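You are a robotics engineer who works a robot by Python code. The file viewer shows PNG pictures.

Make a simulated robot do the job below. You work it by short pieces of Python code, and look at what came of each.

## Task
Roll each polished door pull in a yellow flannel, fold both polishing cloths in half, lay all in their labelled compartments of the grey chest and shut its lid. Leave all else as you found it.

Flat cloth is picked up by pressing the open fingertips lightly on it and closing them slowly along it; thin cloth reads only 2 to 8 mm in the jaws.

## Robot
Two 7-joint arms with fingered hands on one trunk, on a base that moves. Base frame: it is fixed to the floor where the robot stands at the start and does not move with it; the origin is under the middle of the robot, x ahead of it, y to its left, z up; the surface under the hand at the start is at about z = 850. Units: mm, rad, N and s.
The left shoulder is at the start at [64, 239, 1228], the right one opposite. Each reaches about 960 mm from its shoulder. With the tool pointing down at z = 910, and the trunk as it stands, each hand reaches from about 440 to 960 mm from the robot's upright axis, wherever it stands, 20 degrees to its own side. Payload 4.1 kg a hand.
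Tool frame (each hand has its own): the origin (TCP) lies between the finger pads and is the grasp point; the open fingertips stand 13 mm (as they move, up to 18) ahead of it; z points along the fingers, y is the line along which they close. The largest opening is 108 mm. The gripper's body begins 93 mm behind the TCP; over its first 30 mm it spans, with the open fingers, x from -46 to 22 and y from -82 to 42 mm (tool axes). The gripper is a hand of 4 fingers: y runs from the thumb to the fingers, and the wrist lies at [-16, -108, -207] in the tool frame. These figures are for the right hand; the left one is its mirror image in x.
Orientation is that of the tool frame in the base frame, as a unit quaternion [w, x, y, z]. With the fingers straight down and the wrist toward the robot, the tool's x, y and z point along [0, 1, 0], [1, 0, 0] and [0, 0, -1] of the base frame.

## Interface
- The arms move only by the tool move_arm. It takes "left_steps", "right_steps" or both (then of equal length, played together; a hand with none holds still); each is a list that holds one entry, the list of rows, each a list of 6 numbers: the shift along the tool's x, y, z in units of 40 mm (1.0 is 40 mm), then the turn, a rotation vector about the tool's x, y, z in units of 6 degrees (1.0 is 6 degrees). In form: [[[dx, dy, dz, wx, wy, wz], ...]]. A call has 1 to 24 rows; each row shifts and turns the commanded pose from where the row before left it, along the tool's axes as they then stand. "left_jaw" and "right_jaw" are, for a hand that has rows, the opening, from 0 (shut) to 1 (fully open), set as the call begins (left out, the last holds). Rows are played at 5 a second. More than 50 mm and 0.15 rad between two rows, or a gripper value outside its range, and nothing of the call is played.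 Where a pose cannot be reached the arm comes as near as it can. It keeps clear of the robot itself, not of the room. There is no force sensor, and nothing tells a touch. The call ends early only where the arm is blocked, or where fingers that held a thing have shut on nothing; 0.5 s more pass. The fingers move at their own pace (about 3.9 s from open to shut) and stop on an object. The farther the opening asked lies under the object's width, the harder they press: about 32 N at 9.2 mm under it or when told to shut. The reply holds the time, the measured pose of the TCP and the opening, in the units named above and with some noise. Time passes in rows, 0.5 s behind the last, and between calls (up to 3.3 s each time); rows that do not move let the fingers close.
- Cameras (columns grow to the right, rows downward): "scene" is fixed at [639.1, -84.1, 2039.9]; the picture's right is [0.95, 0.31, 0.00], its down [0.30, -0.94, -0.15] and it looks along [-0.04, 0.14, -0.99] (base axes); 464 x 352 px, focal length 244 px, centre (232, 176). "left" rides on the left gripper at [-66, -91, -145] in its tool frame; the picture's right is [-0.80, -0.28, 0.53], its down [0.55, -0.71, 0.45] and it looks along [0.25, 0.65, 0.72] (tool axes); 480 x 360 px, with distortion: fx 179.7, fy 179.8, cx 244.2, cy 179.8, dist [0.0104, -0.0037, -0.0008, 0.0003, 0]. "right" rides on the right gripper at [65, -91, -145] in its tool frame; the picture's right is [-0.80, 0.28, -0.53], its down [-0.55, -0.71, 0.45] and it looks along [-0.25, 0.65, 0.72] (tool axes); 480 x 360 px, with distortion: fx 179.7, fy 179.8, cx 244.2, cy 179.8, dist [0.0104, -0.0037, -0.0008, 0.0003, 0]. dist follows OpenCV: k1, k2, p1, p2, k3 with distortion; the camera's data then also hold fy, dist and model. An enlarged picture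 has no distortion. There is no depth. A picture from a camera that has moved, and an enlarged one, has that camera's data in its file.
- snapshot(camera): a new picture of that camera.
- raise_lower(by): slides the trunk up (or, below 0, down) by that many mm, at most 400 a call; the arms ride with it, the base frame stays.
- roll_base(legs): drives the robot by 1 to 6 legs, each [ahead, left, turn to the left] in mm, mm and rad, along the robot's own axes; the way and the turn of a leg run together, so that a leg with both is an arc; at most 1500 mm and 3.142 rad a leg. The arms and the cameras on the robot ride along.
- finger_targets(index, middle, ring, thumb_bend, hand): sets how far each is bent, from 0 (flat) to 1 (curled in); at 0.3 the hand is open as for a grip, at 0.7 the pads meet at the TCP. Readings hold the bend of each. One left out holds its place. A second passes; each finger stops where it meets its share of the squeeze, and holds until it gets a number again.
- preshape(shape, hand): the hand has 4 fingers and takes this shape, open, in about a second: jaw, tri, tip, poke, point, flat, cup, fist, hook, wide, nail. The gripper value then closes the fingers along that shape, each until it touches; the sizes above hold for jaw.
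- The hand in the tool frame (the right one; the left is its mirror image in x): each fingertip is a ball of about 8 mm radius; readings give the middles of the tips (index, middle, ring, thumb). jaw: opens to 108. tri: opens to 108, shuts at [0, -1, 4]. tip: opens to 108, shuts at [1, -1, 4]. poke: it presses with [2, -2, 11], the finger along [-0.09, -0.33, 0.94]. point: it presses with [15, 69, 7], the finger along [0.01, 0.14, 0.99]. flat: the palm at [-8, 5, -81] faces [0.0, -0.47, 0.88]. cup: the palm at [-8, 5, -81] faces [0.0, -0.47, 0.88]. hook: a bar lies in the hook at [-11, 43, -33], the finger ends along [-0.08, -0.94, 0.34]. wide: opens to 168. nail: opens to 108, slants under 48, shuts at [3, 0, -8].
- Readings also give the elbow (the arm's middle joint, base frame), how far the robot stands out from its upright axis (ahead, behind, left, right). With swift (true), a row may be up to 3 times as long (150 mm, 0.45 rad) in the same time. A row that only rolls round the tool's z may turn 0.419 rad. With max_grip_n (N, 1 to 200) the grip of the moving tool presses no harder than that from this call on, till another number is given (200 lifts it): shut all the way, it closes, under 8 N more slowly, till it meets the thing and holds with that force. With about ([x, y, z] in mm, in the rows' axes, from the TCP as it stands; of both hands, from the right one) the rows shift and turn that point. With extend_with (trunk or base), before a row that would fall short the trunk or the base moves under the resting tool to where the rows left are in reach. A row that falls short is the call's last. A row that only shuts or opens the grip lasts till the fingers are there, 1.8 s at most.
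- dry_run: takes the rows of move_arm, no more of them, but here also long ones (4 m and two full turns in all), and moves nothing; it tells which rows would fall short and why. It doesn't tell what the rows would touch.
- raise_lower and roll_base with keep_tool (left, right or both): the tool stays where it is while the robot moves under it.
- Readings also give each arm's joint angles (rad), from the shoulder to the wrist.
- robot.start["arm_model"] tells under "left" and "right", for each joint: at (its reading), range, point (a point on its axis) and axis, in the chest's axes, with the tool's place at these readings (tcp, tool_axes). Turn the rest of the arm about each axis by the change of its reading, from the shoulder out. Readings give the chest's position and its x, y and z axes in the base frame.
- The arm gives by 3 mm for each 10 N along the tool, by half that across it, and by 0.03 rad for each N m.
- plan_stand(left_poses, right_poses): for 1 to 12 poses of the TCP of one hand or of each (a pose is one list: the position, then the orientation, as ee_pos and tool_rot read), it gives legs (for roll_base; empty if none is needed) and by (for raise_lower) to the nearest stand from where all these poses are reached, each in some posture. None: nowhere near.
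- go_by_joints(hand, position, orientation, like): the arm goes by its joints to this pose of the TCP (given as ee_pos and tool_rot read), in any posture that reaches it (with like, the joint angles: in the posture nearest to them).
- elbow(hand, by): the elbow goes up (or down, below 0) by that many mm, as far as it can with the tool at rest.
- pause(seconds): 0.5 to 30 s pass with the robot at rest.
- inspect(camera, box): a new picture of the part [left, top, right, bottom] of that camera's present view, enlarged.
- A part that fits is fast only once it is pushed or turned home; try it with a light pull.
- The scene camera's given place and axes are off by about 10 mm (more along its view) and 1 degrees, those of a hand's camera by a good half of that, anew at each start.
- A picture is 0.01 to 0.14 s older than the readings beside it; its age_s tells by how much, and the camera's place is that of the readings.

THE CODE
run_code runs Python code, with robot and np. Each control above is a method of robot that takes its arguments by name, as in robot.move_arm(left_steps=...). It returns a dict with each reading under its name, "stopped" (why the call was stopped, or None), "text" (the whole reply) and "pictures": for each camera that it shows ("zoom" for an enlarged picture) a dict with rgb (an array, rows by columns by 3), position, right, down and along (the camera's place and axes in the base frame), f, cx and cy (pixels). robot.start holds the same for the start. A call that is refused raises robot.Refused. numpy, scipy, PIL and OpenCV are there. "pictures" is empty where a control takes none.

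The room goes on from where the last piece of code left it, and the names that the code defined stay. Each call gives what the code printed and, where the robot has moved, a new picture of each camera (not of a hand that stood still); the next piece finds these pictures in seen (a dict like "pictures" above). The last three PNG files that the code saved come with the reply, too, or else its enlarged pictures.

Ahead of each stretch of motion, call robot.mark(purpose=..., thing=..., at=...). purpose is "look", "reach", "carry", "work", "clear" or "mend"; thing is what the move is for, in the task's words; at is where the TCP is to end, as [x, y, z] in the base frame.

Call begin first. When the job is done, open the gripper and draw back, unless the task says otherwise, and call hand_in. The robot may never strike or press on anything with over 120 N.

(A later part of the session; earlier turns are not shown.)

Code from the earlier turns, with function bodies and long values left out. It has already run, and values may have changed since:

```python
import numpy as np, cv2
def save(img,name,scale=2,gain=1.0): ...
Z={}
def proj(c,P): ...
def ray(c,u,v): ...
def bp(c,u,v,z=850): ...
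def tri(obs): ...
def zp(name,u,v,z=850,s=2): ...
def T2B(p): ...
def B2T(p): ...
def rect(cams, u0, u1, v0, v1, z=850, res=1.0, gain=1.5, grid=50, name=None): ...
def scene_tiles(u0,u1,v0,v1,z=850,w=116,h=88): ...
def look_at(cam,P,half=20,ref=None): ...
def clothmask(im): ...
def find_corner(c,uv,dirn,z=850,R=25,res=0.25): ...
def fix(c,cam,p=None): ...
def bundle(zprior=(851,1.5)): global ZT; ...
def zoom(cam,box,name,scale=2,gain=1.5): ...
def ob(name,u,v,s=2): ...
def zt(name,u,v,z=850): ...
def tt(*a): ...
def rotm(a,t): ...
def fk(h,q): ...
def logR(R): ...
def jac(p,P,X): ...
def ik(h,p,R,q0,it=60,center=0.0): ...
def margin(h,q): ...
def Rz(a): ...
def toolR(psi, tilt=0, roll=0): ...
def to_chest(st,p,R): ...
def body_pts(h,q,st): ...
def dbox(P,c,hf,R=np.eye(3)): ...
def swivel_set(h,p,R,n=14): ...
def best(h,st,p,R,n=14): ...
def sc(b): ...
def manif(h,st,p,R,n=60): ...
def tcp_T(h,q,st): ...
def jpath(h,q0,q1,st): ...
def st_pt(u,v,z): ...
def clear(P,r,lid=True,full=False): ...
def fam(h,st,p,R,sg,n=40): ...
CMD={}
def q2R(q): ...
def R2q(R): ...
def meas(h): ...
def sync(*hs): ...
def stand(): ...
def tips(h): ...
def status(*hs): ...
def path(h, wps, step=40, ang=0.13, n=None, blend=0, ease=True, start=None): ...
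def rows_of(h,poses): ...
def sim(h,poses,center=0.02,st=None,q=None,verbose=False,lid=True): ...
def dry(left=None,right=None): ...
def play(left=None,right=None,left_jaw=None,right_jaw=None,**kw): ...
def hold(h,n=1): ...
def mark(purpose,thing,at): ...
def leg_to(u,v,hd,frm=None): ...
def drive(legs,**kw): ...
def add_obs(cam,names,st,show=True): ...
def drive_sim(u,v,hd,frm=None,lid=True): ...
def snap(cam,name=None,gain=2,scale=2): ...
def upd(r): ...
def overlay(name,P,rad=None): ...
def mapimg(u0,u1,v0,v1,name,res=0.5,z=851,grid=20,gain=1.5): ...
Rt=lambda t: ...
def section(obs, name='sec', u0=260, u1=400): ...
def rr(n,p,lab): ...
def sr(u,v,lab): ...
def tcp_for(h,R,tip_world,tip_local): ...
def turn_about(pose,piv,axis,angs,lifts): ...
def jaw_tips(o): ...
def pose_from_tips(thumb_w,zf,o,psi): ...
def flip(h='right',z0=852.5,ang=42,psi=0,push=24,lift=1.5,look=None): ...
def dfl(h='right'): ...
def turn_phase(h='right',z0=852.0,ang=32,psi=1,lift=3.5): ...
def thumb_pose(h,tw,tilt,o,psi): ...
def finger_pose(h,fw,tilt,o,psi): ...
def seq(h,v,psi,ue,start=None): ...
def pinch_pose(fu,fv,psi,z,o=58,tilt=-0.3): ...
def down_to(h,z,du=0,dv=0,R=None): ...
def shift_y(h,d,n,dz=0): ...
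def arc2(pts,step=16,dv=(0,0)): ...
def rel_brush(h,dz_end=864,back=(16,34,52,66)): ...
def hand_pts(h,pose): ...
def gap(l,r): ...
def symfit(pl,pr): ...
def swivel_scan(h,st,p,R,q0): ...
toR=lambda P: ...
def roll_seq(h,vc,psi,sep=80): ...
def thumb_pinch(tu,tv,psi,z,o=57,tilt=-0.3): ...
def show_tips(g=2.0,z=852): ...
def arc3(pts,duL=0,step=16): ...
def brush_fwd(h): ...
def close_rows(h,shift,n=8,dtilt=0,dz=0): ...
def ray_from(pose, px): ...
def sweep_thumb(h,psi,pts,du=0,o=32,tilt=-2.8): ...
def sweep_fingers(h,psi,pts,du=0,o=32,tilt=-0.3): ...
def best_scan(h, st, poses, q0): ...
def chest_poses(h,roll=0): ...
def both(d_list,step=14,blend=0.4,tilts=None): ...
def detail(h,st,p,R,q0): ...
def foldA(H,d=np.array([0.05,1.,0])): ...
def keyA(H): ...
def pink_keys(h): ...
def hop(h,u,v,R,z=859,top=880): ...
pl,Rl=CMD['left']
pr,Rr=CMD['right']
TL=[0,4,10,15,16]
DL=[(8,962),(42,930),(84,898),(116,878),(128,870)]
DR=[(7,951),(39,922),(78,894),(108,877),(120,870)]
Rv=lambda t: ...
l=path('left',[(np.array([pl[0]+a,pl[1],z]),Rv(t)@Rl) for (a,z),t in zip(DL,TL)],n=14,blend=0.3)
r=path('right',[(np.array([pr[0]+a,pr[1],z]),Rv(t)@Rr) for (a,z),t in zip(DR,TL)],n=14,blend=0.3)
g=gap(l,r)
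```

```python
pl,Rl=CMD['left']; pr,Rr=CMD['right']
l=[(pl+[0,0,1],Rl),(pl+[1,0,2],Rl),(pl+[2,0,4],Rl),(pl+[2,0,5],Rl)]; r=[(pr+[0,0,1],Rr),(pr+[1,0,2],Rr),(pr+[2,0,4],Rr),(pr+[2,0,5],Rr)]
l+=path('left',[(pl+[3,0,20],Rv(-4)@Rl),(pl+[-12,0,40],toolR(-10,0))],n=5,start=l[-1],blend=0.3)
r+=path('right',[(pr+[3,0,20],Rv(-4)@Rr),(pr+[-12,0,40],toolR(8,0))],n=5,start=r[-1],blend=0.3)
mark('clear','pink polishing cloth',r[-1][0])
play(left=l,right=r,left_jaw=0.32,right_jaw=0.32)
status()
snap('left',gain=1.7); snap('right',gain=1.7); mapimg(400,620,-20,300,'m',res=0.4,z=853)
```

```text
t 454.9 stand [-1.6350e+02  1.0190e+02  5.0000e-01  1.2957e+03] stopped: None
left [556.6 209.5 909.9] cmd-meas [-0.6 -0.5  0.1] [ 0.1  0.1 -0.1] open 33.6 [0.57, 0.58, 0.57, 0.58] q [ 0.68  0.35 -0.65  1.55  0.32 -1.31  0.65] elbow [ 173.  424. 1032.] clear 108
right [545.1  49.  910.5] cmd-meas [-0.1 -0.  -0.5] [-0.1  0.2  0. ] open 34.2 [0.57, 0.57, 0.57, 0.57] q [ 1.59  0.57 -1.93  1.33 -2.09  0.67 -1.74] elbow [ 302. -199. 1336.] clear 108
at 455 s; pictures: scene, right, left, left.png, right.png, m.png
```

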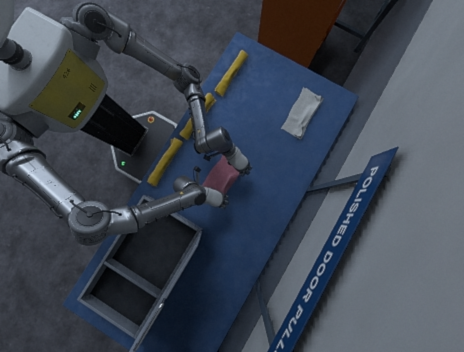

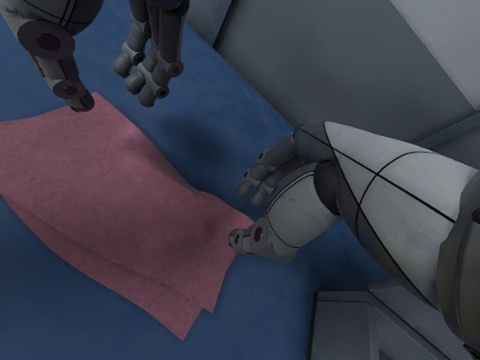

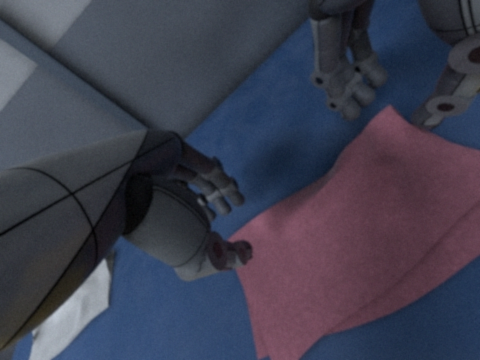

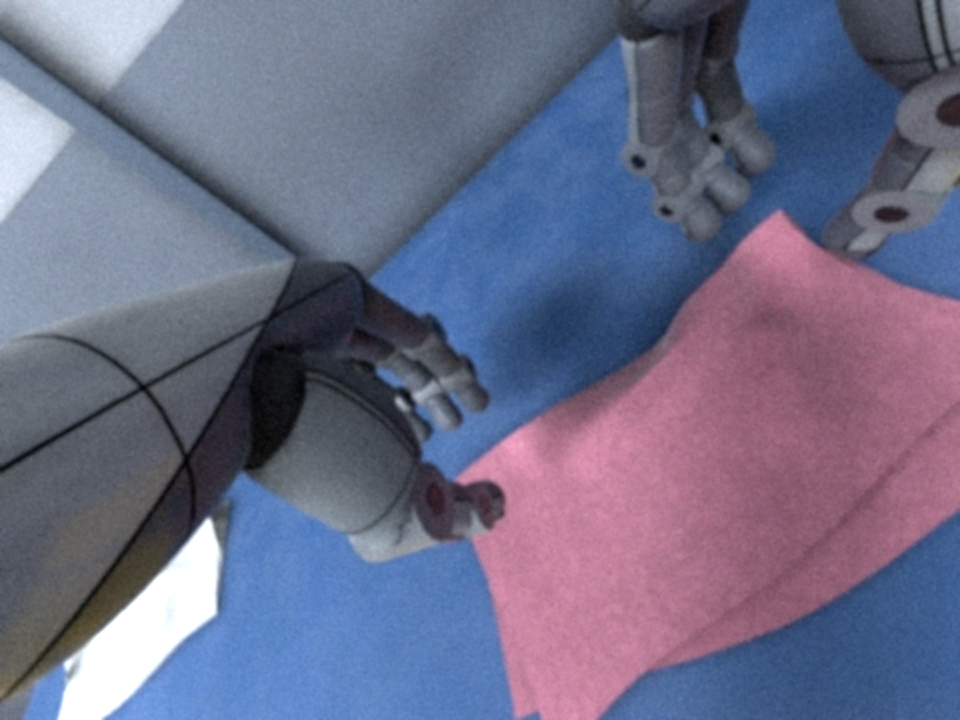

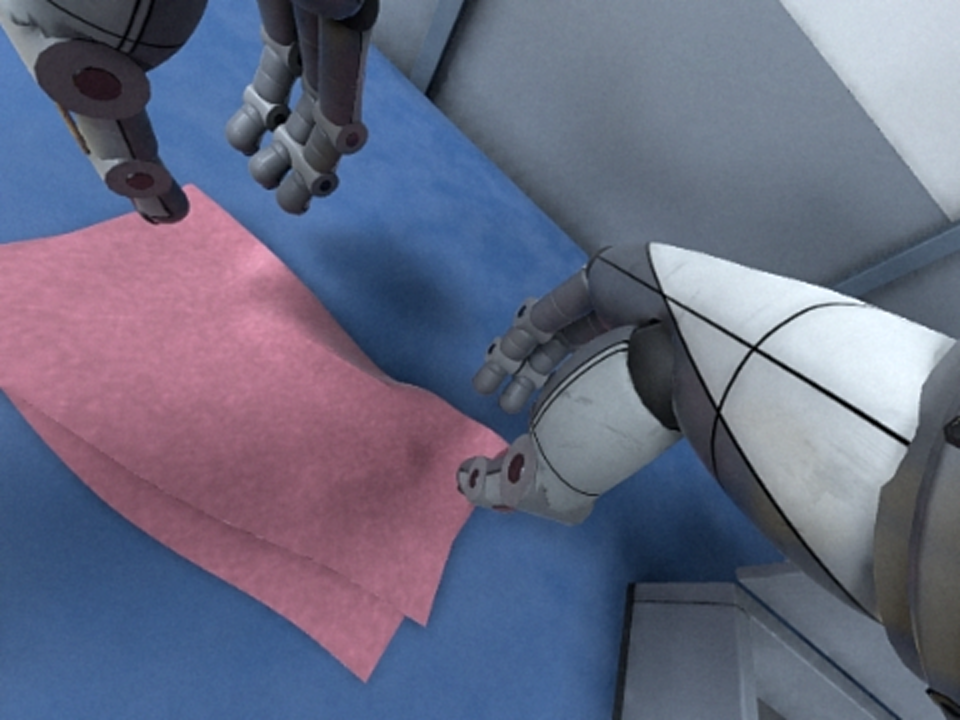

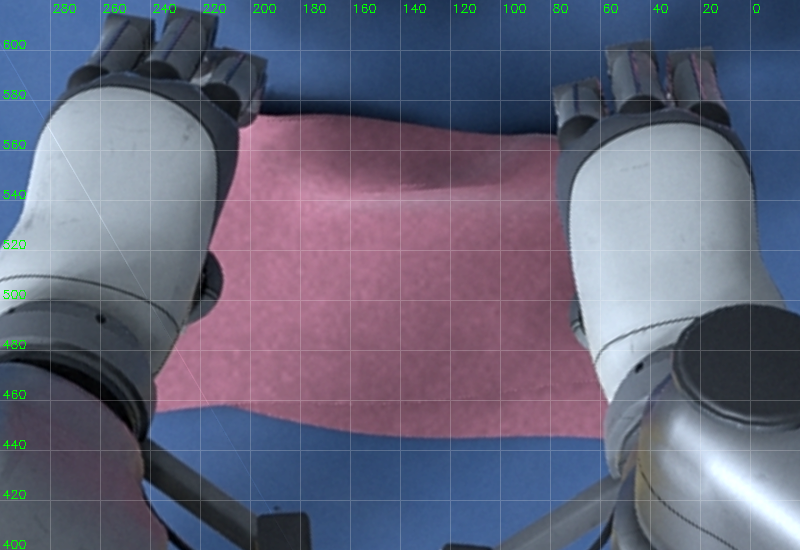

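```python
print('fold right',tt(('left',780,210),('right',520,450)))
print('gusset',tt(('left',668,335),('right',398,383)))
print('fold left',tt(('left',452,480),('right',190,184)))
for n,x,y in [('right',366,682),('right',405,617),('right',427,627),('right',200,512),('right',160,540),('right',15,405),('left',515,719),('left',538,712),('left',652,668),('left',600,719),('left',850,520),('left',870,575)]:
    print(n,x,y,zt(n,x,y,853))
```

```text
fold right (array([577.8,   6.2, 861.3]), array([1.6, 1.6]))
gusset (array([560.7,  97.7, 862.9]), array([0.1, 0.1]))
fold left (array([563.7, 238.2, 885.8]), array([1.4, 1.4]))
right 366 682 [441.6  27.2 853. ]
right 405 617 [467.9  24.2 853. ]
right 427 627 [469.4  11.7 853. ]
right 200 512 [459.4 126.3 853. ]
right 160 540 [445.6 129.3 853. ]
right 15 405 [456.3 201.8 853. ]
left 515 719 [470.4 272.4 853. ]
left 538 712 [467.7 260.7 853. ]
left 652 668 [458.1 206.6 853. ]
left 600 719 [454.8 236.2 853. ]
left 850 520 [459.7 111.7 853. ]
left 870 575 [445.3 122.2 853. ]
at 455 s; pictures: none, as the robot has not moved
```

```python
P0=np.array([545,150,0.])
def rot_pair(pose,a,dz=0):
    Q=Rz(np.radians(a)); return (P0+Q@(pose[0]-P0)+[0,0,dz],Q@pose[1])
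Lp=(np.array([503,211,862.]),toolR(-10,-1)); Rp=(np.array([505,52,862.]),toolR(8,-1))
l=path('left',[(Lp[0]+[4,0,22],Lp[1]),(Lp[0]+[0,0,6],Lp[1]),Lp],n=6,blend=0.2); r=path('right',[(Rp[0]+[4,0,22],Rp[1]),(Rp[0]+[0,0,6],Rp[1]),Rp],n=6,blend=0.2)
A=[0,-1.5,-4,-6.5,-9,-11,-11.5]
l+=[rot_pair(Lp,a) for a in A]; r+=[rot_pair(Rp,a) for a in A]
print(gap(l,r).min()); sim('left',l,center=0); sim('right',r,center=0)
mark('work','pink polishing cloth',r[-1][0])
play(left=l,right=r)
status()
snap('left',gain=1.7); snap('right',gain=1.7)
```

```text
16.0
left sim rows 13 err 0.001 min clear 87.0 min margin 0.69 q end [ 0.57  0.43 -0.71  1.63  0.4  -1.15  0.5 ]
right sim rows 13 err 0.001 min clear 111.0 min margin 0.54 q end [ 1.51  0.49 -1.89  1.46 -2.32  0.94 -1.34]
t 458.0 stand [-1.6480e+02  1.0210e+02  5.0000e-01  1.2957e+03] stopped: None
left [516.3 218.5 863.9] cmd-meas [-0.3 -0.3 -1.9] [-0.1 -0.4  0.1] open 34.6 [0.57, 0.58, 0.57, 0.57] q [ 0.57  0.42 -0.7   1.64  0.4  -1.18  0.49] elbow [ 137.  459. 1013.] clear 97
right [486.9  62.4 864.6] cmd-meas [-0.6 -0.4 -2.6] [-0.1 -0.1 -0.1] open 35.5 [0.57, 0.57, 0.57, 0.57] q [ 1.51  0.5  -1.88  1.47 -2.32  0.95 -1.34] elbow [ 304. -183. 1299.] clear 139
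at 458 s; pictures: scene, right, left, left.png, right.png
```

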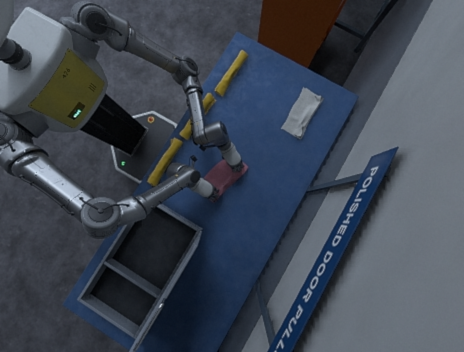

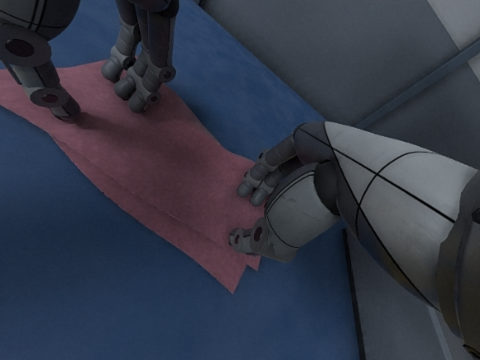

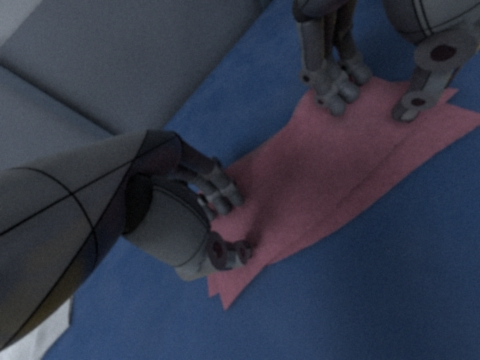

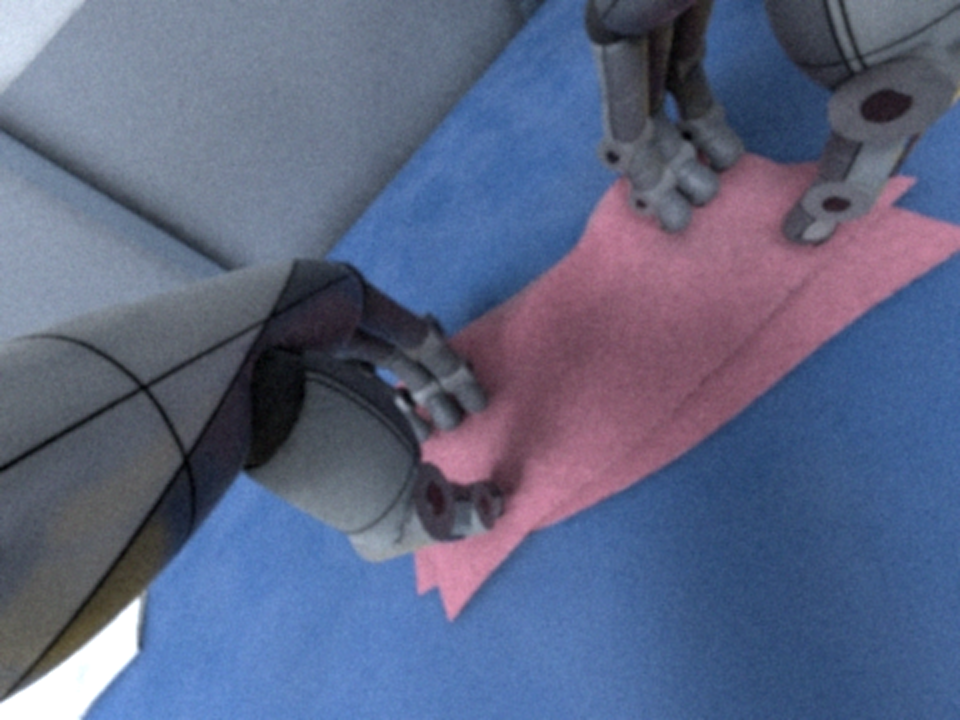

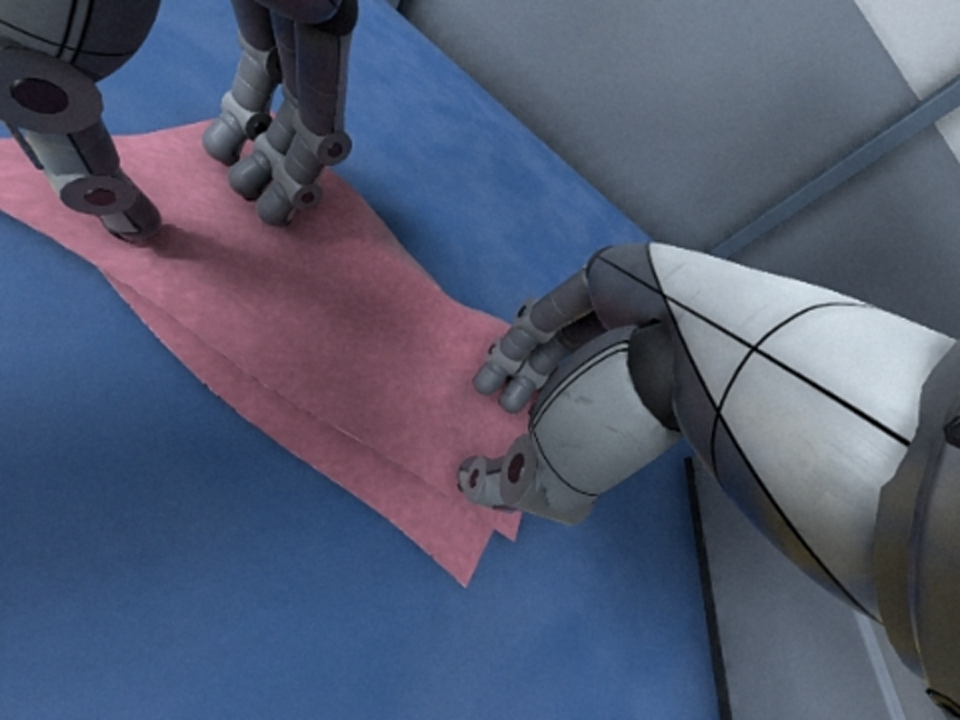

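```python
print('bottom R corner',tt(('left',965,232),('right',466,587)), zt('right',466,587,852))
print('top R corner',tt(('left',917,178),('right',514,541)))
for n,x,y in [('right',493,530),('right',400,467),('right',385,518),('right',300,406),('right',270,432),('right',100,268),('left',419,596),('left',450,620),('left',438,588),('left',530,532)]:
    print(n,x,y,zt(n,x,y,853))
print(tips('right').round(1)); print(tips('left').round(1))
mapimg(380,620,-20,320,'m',res=0.4,z=853)
```

```text
bottom R corner (array([422.2,  48.2, 850.7]), array([1.8, 1.8])) [420.2  49.4 852. ]
top R corner (array([443.3,  33.2, 857.4]), array([0.2, 0.2]))
right 493 530 [445.2  42.8 853. ]
right 400 467 [453.3  95.  853. ]
right 385 518 [432.3  92.7 853. ]
right 300 406 [458.6 143.  853. ]
right 270 432 [444.6 146.6 853. ]
right 100 268 [472.8 225.6 853. ]
left 419 596 [493.6 283.6 853. ]
left 450 620 [475.5 275.5 853. ]
left 438 588 [488.9 273.7 853. ]
left 530 532 [472.8 225.9 853. ]
[[512.1  70.4 861. ]
 [511.7  50.9 861. ]
 [510.9  32.7 864.5]
 [461.8  62.2 860.7]]
[[536.2 201.4 860.3]
 [542.9 217.7 859.8]
 [549.8 234.2 864.1]
 [493.2 230.3 860.4]]
at 458 s; pictures: m.png
```

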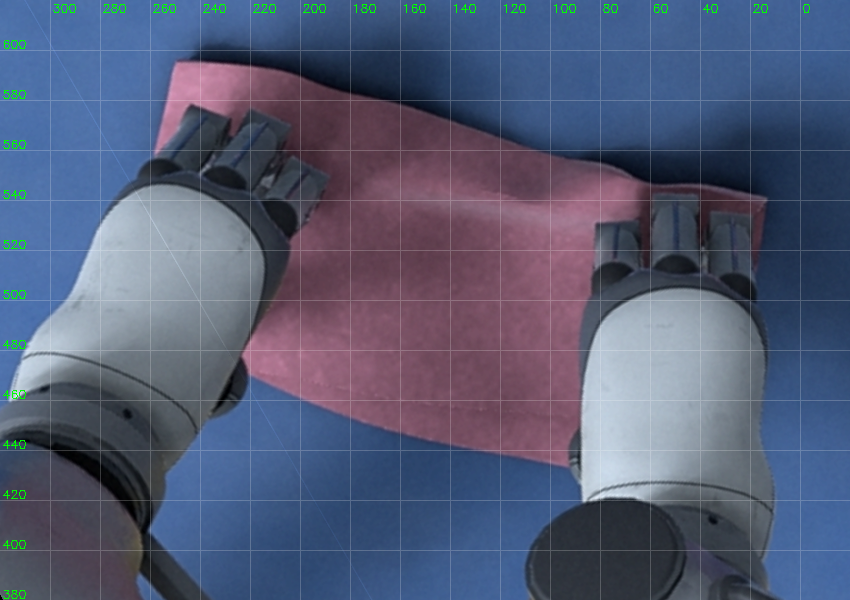

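```python
pl,Rl=CMD['left']; pr,Rr=CMD['right']
def pin_pose(th,ix,z,tilt=-1):
    # right hand: thumb tip at th, index tip at ix
    d=np.array(ix,float)-th; L=np.linalg.norm(d); sep=np.sqrt(L*L-9.5**2); o=sep-17.5
    psi=np.degrees(np.arctan2(d[1],d[0])-np.arcsin(9.5/L)); R=toolR(psi,tilt)
    p=np.r_[th,0]-R@np.array([-0.5,-(o/2+9),2.6]); p[2]=z
    return p,R,o,psi
p,R,o,psi=pin_pose(np.array([430,63.]),[458,35],885); print(p,o,psi)
l=path('left',[(pl+[0,0,14],Rl),(pl+[-5,30,50],Rl),(np.array([470,380,965.]),toolR(-10,0))],n=10,blend=0.3)
r=path('right',[(pr+[0,0,12],Rr),(pr+[-8,-3,30],toolR(-10,-1)),(p+[0,0,6],R)],n=12,blend=0.3)
print(gap(l,r)); sim('left',l,center=0); sim('right',r,center=0)
```

```text
[440.46580108  46.63090649 885.        ] 20.941514018050853 -58.88130110713567
[ 17.  23.  34.  48.  64.  82. 101. 121. 138. 140. 134. 131.]
left sim rows 10 err 0.001 min clear 98.0 min margin 0.53 q end [ 0.45  0.72 -0.44  1.98  0.56 -1.4   0.57]
right sim rows 12 err 0.0 min clear 145.0 min margin 0.45 q end [ 1.48  0.37 -1.75  1.34 -2.01  1.56 -0.73]
at 458 s; pictures: none, as the robot has not moved
```

```python
mark('reach','pink polishing cloth',r[-1][0])
play(left=l,right=r,right_jaw=o/108)
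status()
snap('right',gain=1.7); zoom('right',(150,150,330,285),'zr',gain=2.0); mapimg(380,620,-20,320,'m',res=0.4,z=853)
print(tips('right').round(1))
```

```text
t 461.6 stand [-1.6400e+02  1.0340e+02  5.0000e-01  1.2962e+03] stopped: None
left [470.7 381.2 965. ] cmd-meas [-0.7 -1.2  0. ] [-0.2 -0.2 -0.2] open 34.2 [0.57, 0.58, 0.57, 0.58] q [ 0.46  0.72 -0.45  2.    0.56 -1.41  0.58] elbow [  88.  572. 1049.] clear 145
right [441.3  47.3 891.5] cmd-meas [-0.8 -0.7 -0.5] [ 0.1  0.2 -0.2] open 22.7 [0.63, 0.62, 0.62, 0.62] q [ 1.49  0.38 -1.75  1.36 -2.01  1.56 -0.72] elbow [ 306. -139. 1280.] clear 166
[[458.5  35.9 888.1]
 [441.9  26.7 887.7]
 [427.   16.2 890.6]
 [430.8  62.8 887.5]]
at 462 s; pictures: scene, right, left, right.png, zr.png, m.png
```

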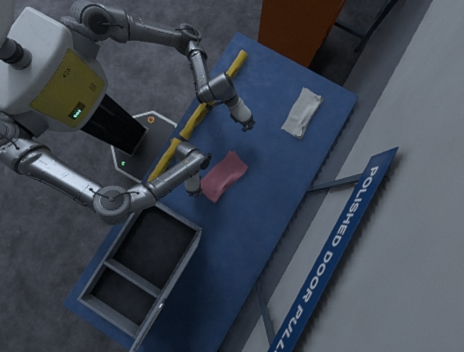

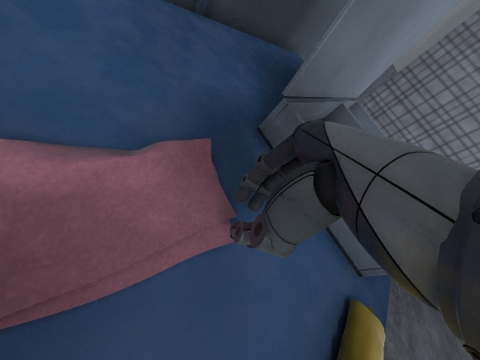

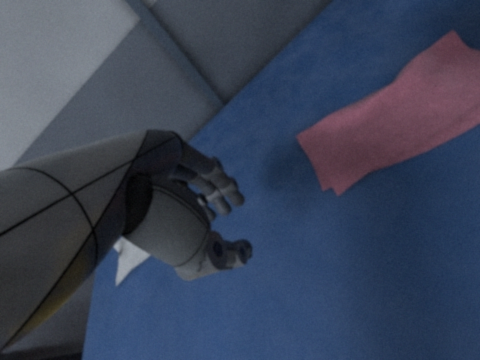

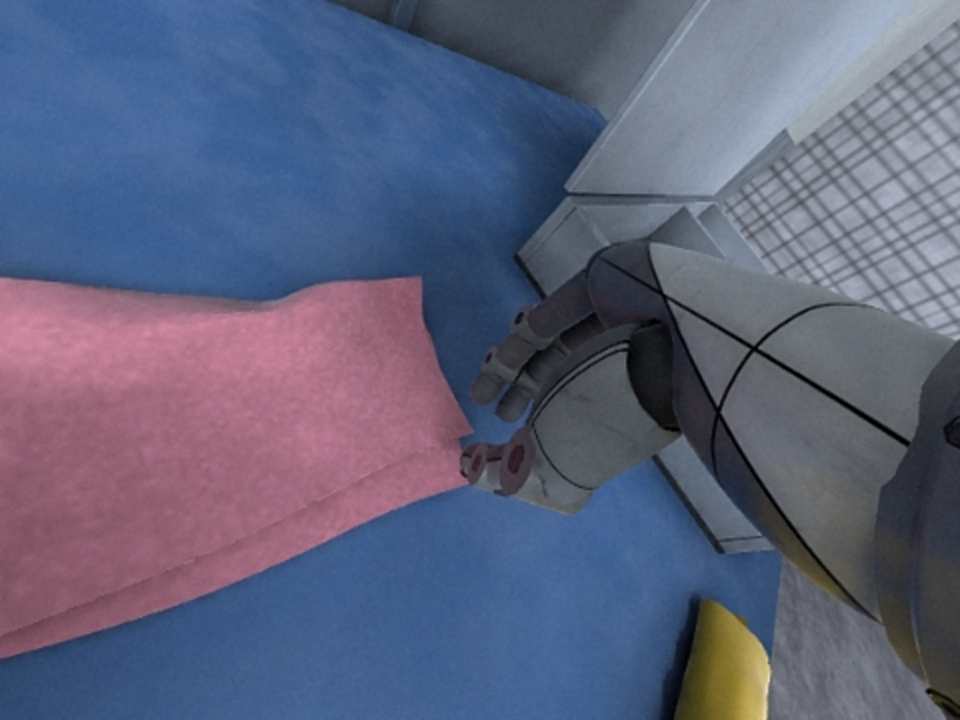

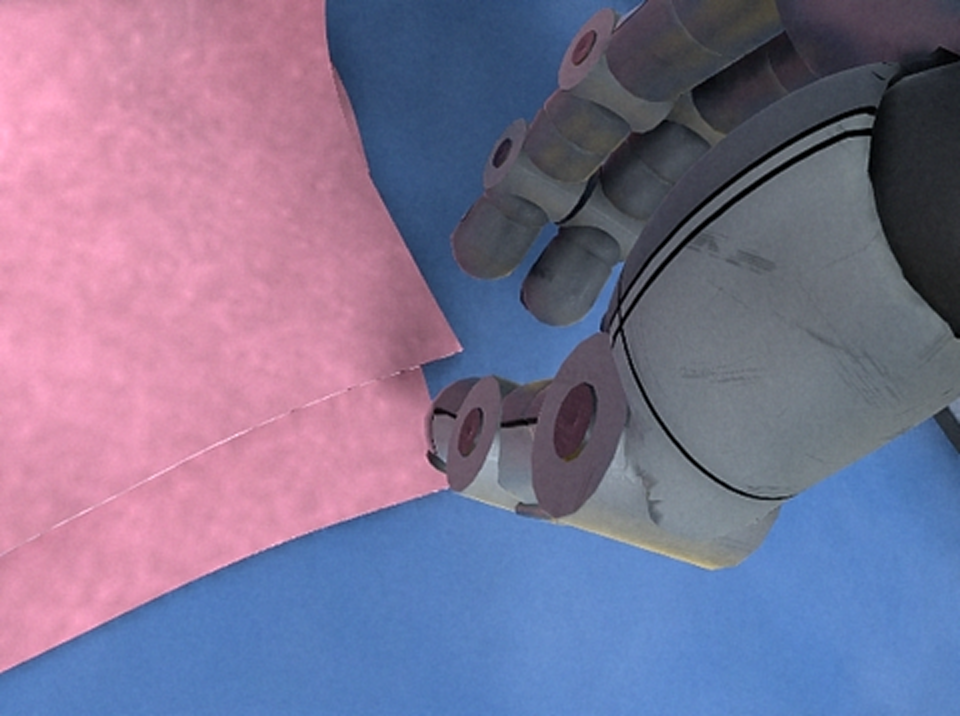

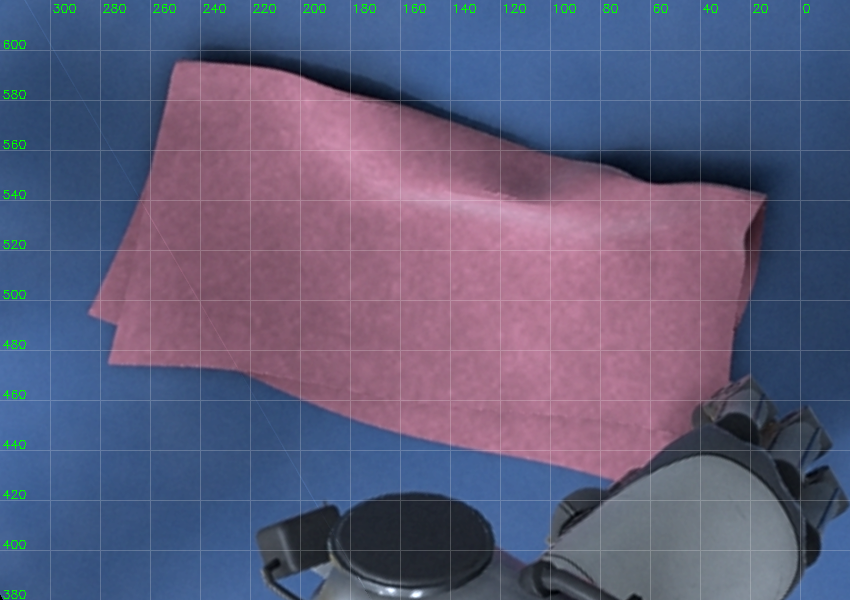

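```python
for x,y in [(462,350),(421,366),(371,177),(448,488),(250,556),(250,430),(430,398)]:
    print(x,y,zt('zr',x,y,852.5))
overlay('zr',[[458,35,853],[430,63,852],[441.5,26,851]],rad=3)
```

```text
462 350 [443.8  29.8 852.5]
421 366 [445.9  41.6 852.5]
371 177 [489.8  25.3 852.5]
448 488 [421.6  52.  852.5]
250 556 [434.5  94.4 852.5]
250 430 [453.8  82.4 852.5]
430 398 [439.1  44.  852.5]
at 462 s; pictures: zr.png
```

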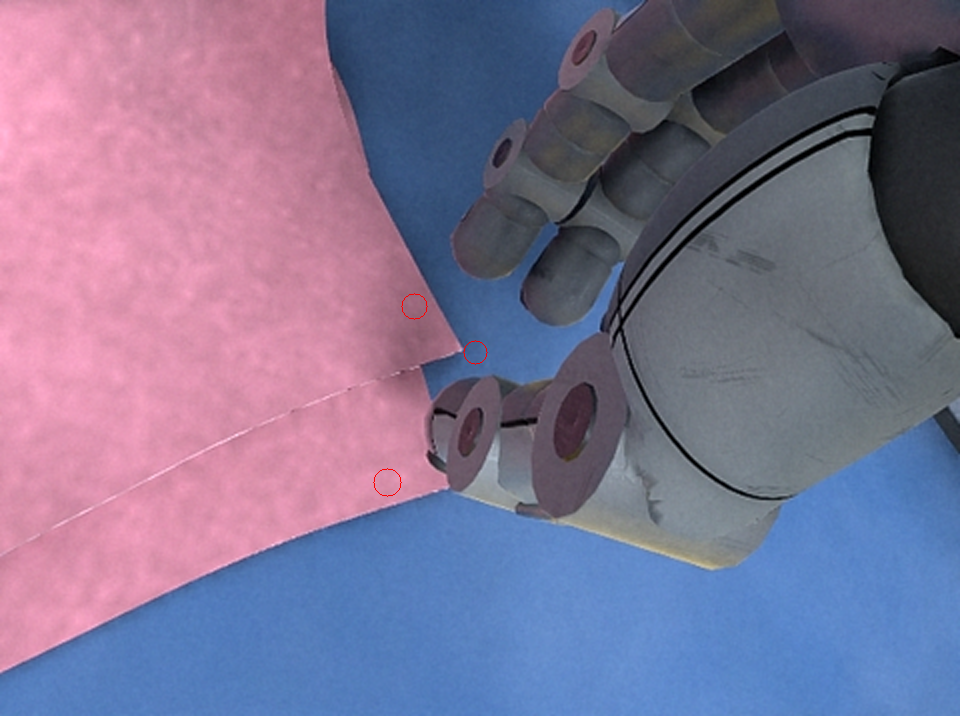

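```python
p,R,o2,psi=pin_pose(np.array([429.5,63.]),[455,33.5],861); print(p,o2,psi)
p=p+[-0.6,-0.5,0]
r=path('right',[(p+[0,0,7],R),(p,R)],step=12)
mark('work','pink polishing cloth',p)
play(right=r)
print(tips('right').round(1))
zoom('right',(180,160,300,250),'za',gain=2.0)
r=close_rows('right',-8.5,n=4,dtilt=0)
play(right=r,right_jaw=4.5/108,max_grip_n=7.5)
status(); print(tips('right').round(1))
zoom('right',(180,160,300,250),'zr',gain=2.0); mapimg(380,620,-20,320,'m',res=0.4,z=853)
```

```text
[438.54524284  46.15764259 861.        ] 20.318646194701365 -63.260515399772
[[454.5  33.7 860. ]
 [437.2  25.9 859.8]
 [421.4  16.6 862.7]
 [430.2  62.  860. ]]
t 464.2 stand [-1.6460e+02  1.0350e+02  5.0000e-01  1.2962e+03] stopped: None
left [470.2 380.9 965.7] cmd-meas [-0.2 -0.9 -0.7] [-0.1 -0.1 -0.2] open 34.2 [0.57, 0.58, 0.57, 0.58] q [ 0.46  0.72 -0.45  2.    0.56 -1.41  0.58] elbow [  88.  572. 1049.] clear 145
right [435.2  53.2 861.9] cmd-meas [-1.1  0.  -0.9] [0.3 0.1 0.2] open 6.9 [0.71, 0.7, 0.71, 0.67] q [ 1.44  0.32 -1.76  1.27 -2.    1.57 -0.67] elbow [ 303. -123. 1253.] clear 136
[[444.5  52.2 859.8]
 [430.5  41.3 859.1]
 [412.7  36.  861. ]
 [434.8  58.9 860.7]]
at 464 s; pictures: scene, right, za.png, zr.png, m.png
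```

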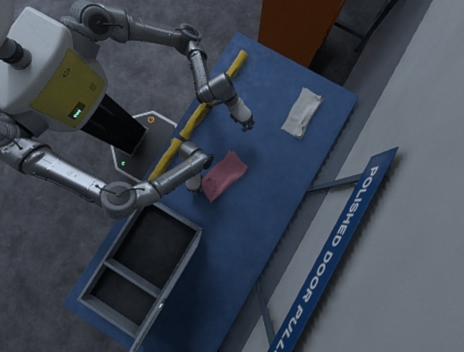

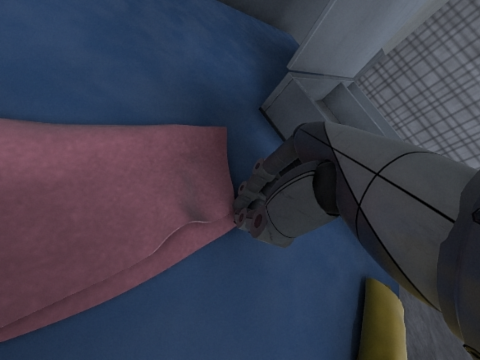

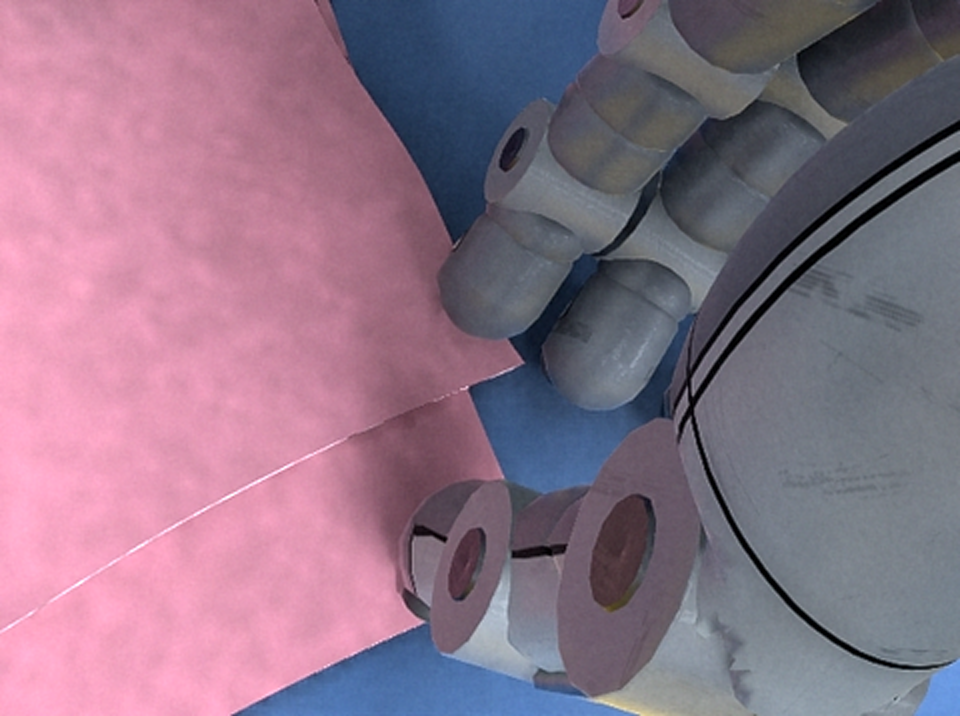

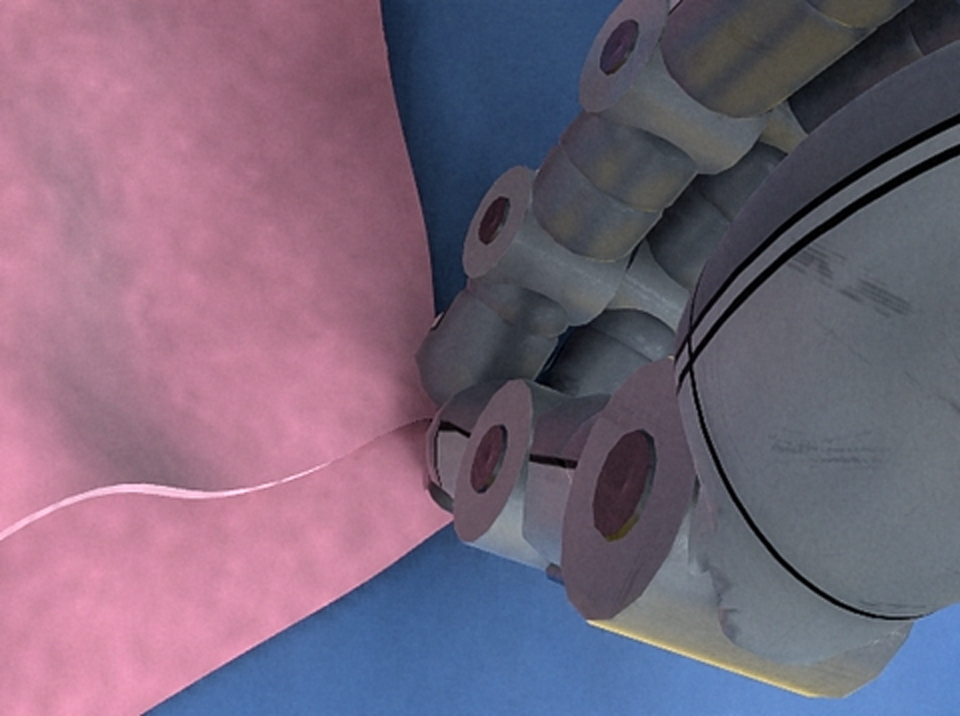

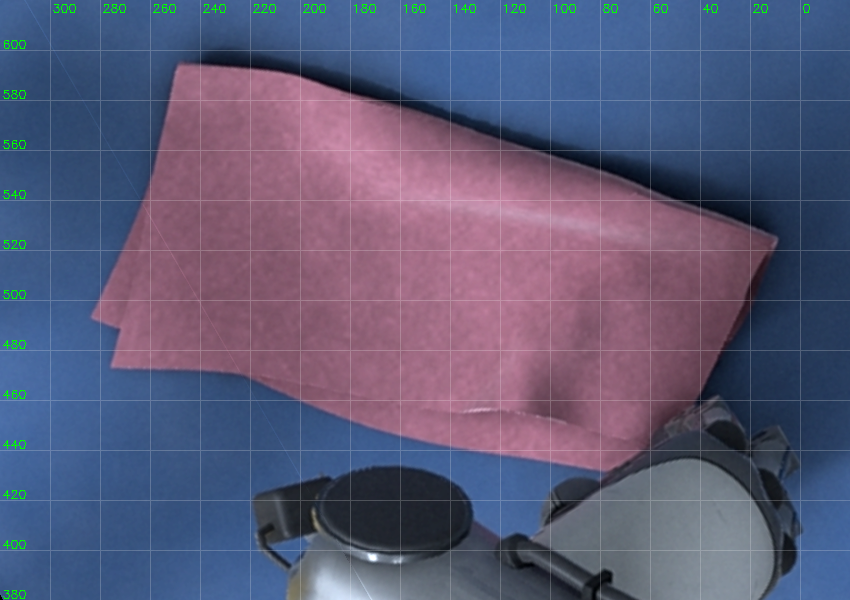

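```python
pl,Rl=CMD['left']; pr,Rr=CMD['right']
r=[(pr+[0,0,2],Rr),(pr+[0,0,5],Rr),(pr+[0,0,10],Rr)]
r+=path('right',[(pr+[4,0,32],Rr),(np.array([500,50,925.]),toolR(-25,0)),(np.array([528,52,920.]),toolR(-7,0))],n=10,blend=0.4,start=r[-1])
l=hold('left',3)+path('left',[(np.array([540,260,945.]),toolR(-20,0)),(np.array([570,212,920.]),toolR(-25,0))],n=10,blend=0.4)
print(gap(l,r)); sim('left',l,center=0); sim('right',r,center=0)
mark('reach','pink polishing cloth',r[-1][0])
play(left=l,right=r,right_jaw=0.30,left_jaw=0.30)
status()
snap('left',gain=1.7); snap('right',gain=1.7); mapimg(380,620,-20,320,'m',res=0.4,z=853)
```

```text
[124. 123. 122. 112. 103.  97.  85.  67.  52.  39.  30.  23.  22.]
left sim rows 13 err 0.001 min clear 126.0 min margin 0.53 q end [ 0.75  0.43 -0.68  1.5   0.57 -1.19  0.39]
right sim rows 13 err 0.001 min clear 134.0 min margin 0.42 q end [ 1.54  0.56 -1.79  1.38 -2.16  0.96 -1.53]
t 468.2 stand [-1.6320e+02  1.0210e+02  5.0000e-01  1.2962e+03] stopped: None
left [570.5 213.  920.6] cmd-meas [-0.5 -1.  -0.6] [-0.2  0.1 -0.3] open 32.5 [0.58, 0.58, 0.58, 0.58] q [ 0.75  0.43 -0.68  1.52  0.56 -1.21  0.4 ] elbow [ 190.  448. 1059.] clear 133
right [528.   52.1 920.1] cmd-meas [ 0.  -0.1 -0.1] [0.1 0.3 0.1] open 32.5 [0.58, 0.58, 0.58, 0.58] q [ 1.55  0.56 -1.8   1.4  -2.17  0.97 -1.5 ] elbow [ 302. -198. 1324.] clear 138
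at 468 s; pictures: scene, right, left, left.png, right.png, m.png
```

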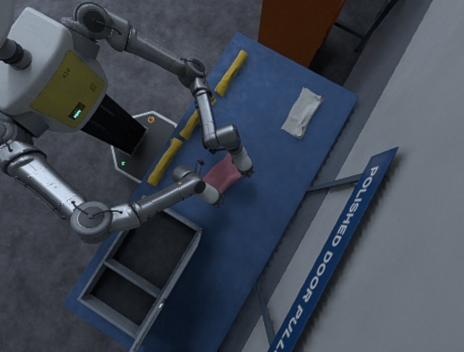

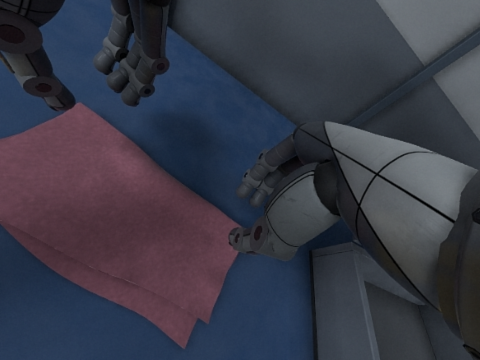

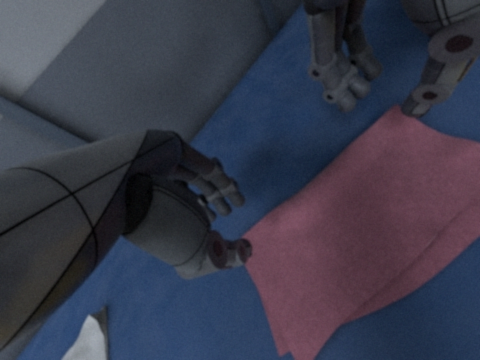

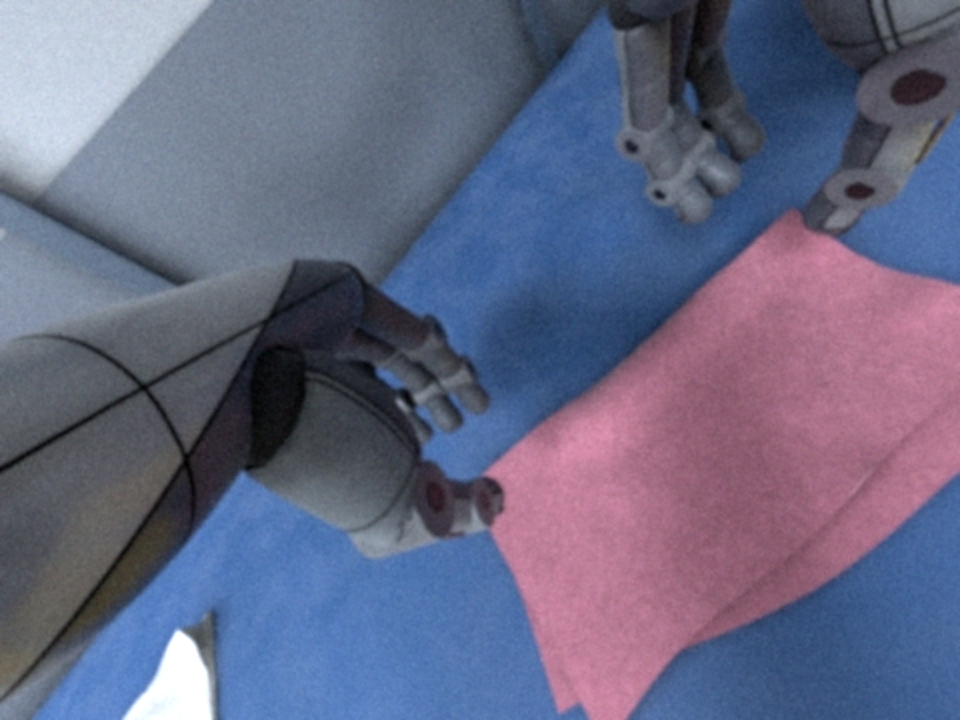

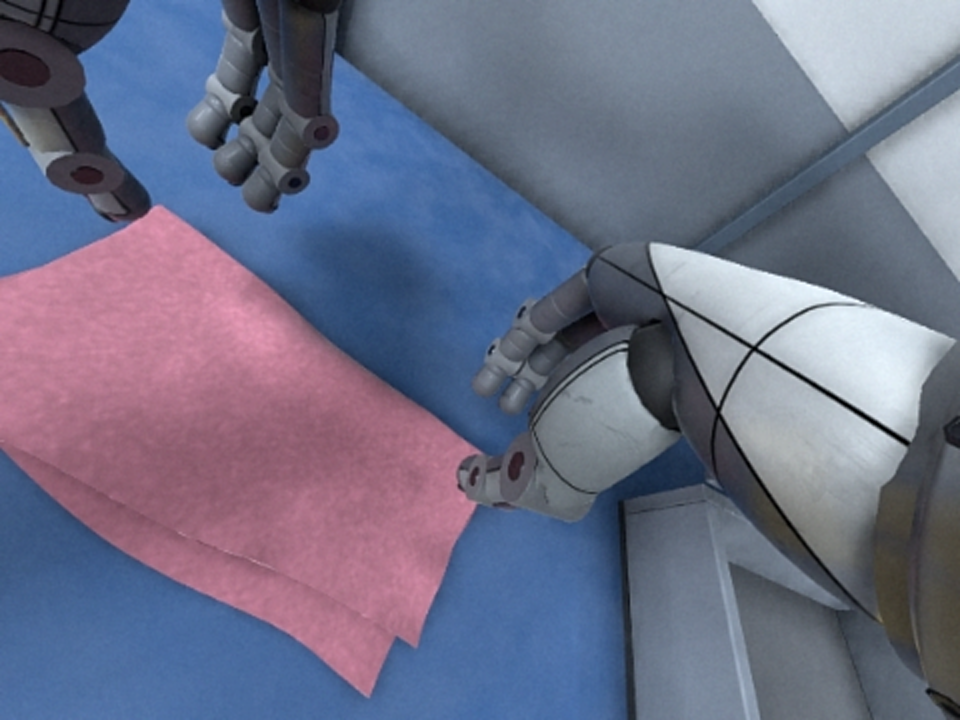

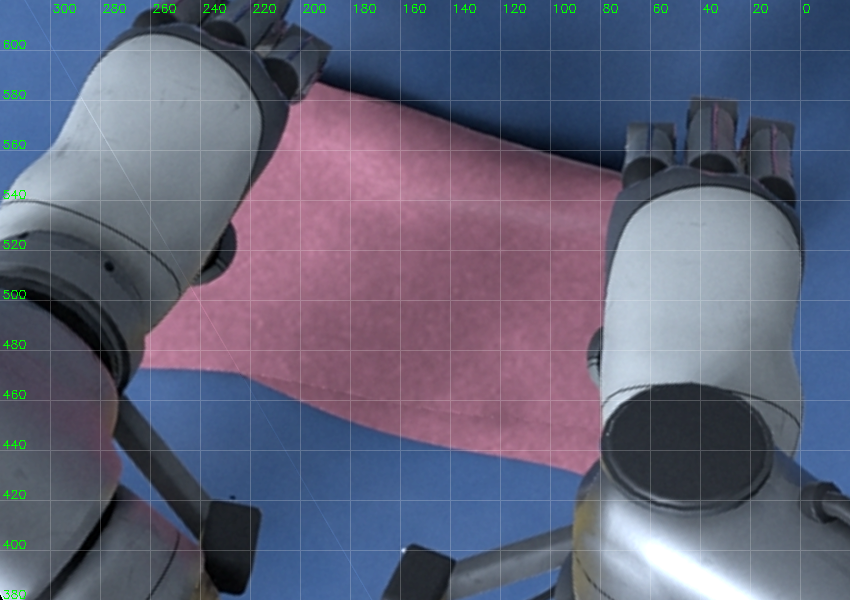

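```python
for n,x,y in [('right',369,697),('right',395,636),('right',416,647),('right',200,540),('right',180,582),('left',560,713),('left',580,704),('left',690,645)]:
    print(n,x,y,zt(n,x,y,853))
def rays(n,x,y,zs=(853,865,880)): return [zt(n,x,y,z)[:2] for z in zs]
print('fold L from right cam',rays('right',159,205))
print('fold R from left cam',rays('left',795,209))
sc=snap('scene'); 
c=fix(Z['scene'],'scene'); print(B2T(c['position']))
zoom('left',(350,70,470,160),'zl',gain=2.0); zoom('right',(40,70,160,160),'zr',gain=2.0)
```

```text
right 369 697 [417.1  51.3 853. ]
right 395 636 [439.5  46.9 853. ]
right 416 647 [437.1  34.7 853. ]
right 200 540 [457. 144. 853.]
right 180 582 [441.9 142.1 853. ]
left 560 713 [492.7 282.6 853. ]
left 580 704 [488.6 272.8 853. ]
left 690 645 [469.5 220.2 853. ]
fold L from right cam [array([605.6, 255.5]), array([596.3, 248.2]), array([584.7, 239.2])]
fold R from left cam [array([538.2,  -5.5]), array([533.8,   5.6]), array([528.2,  19.6])]
[ 643.37625301   52.03848432 2033.01775177]
at 468 s; pictures: scene.png, zl.png, zr.png
```

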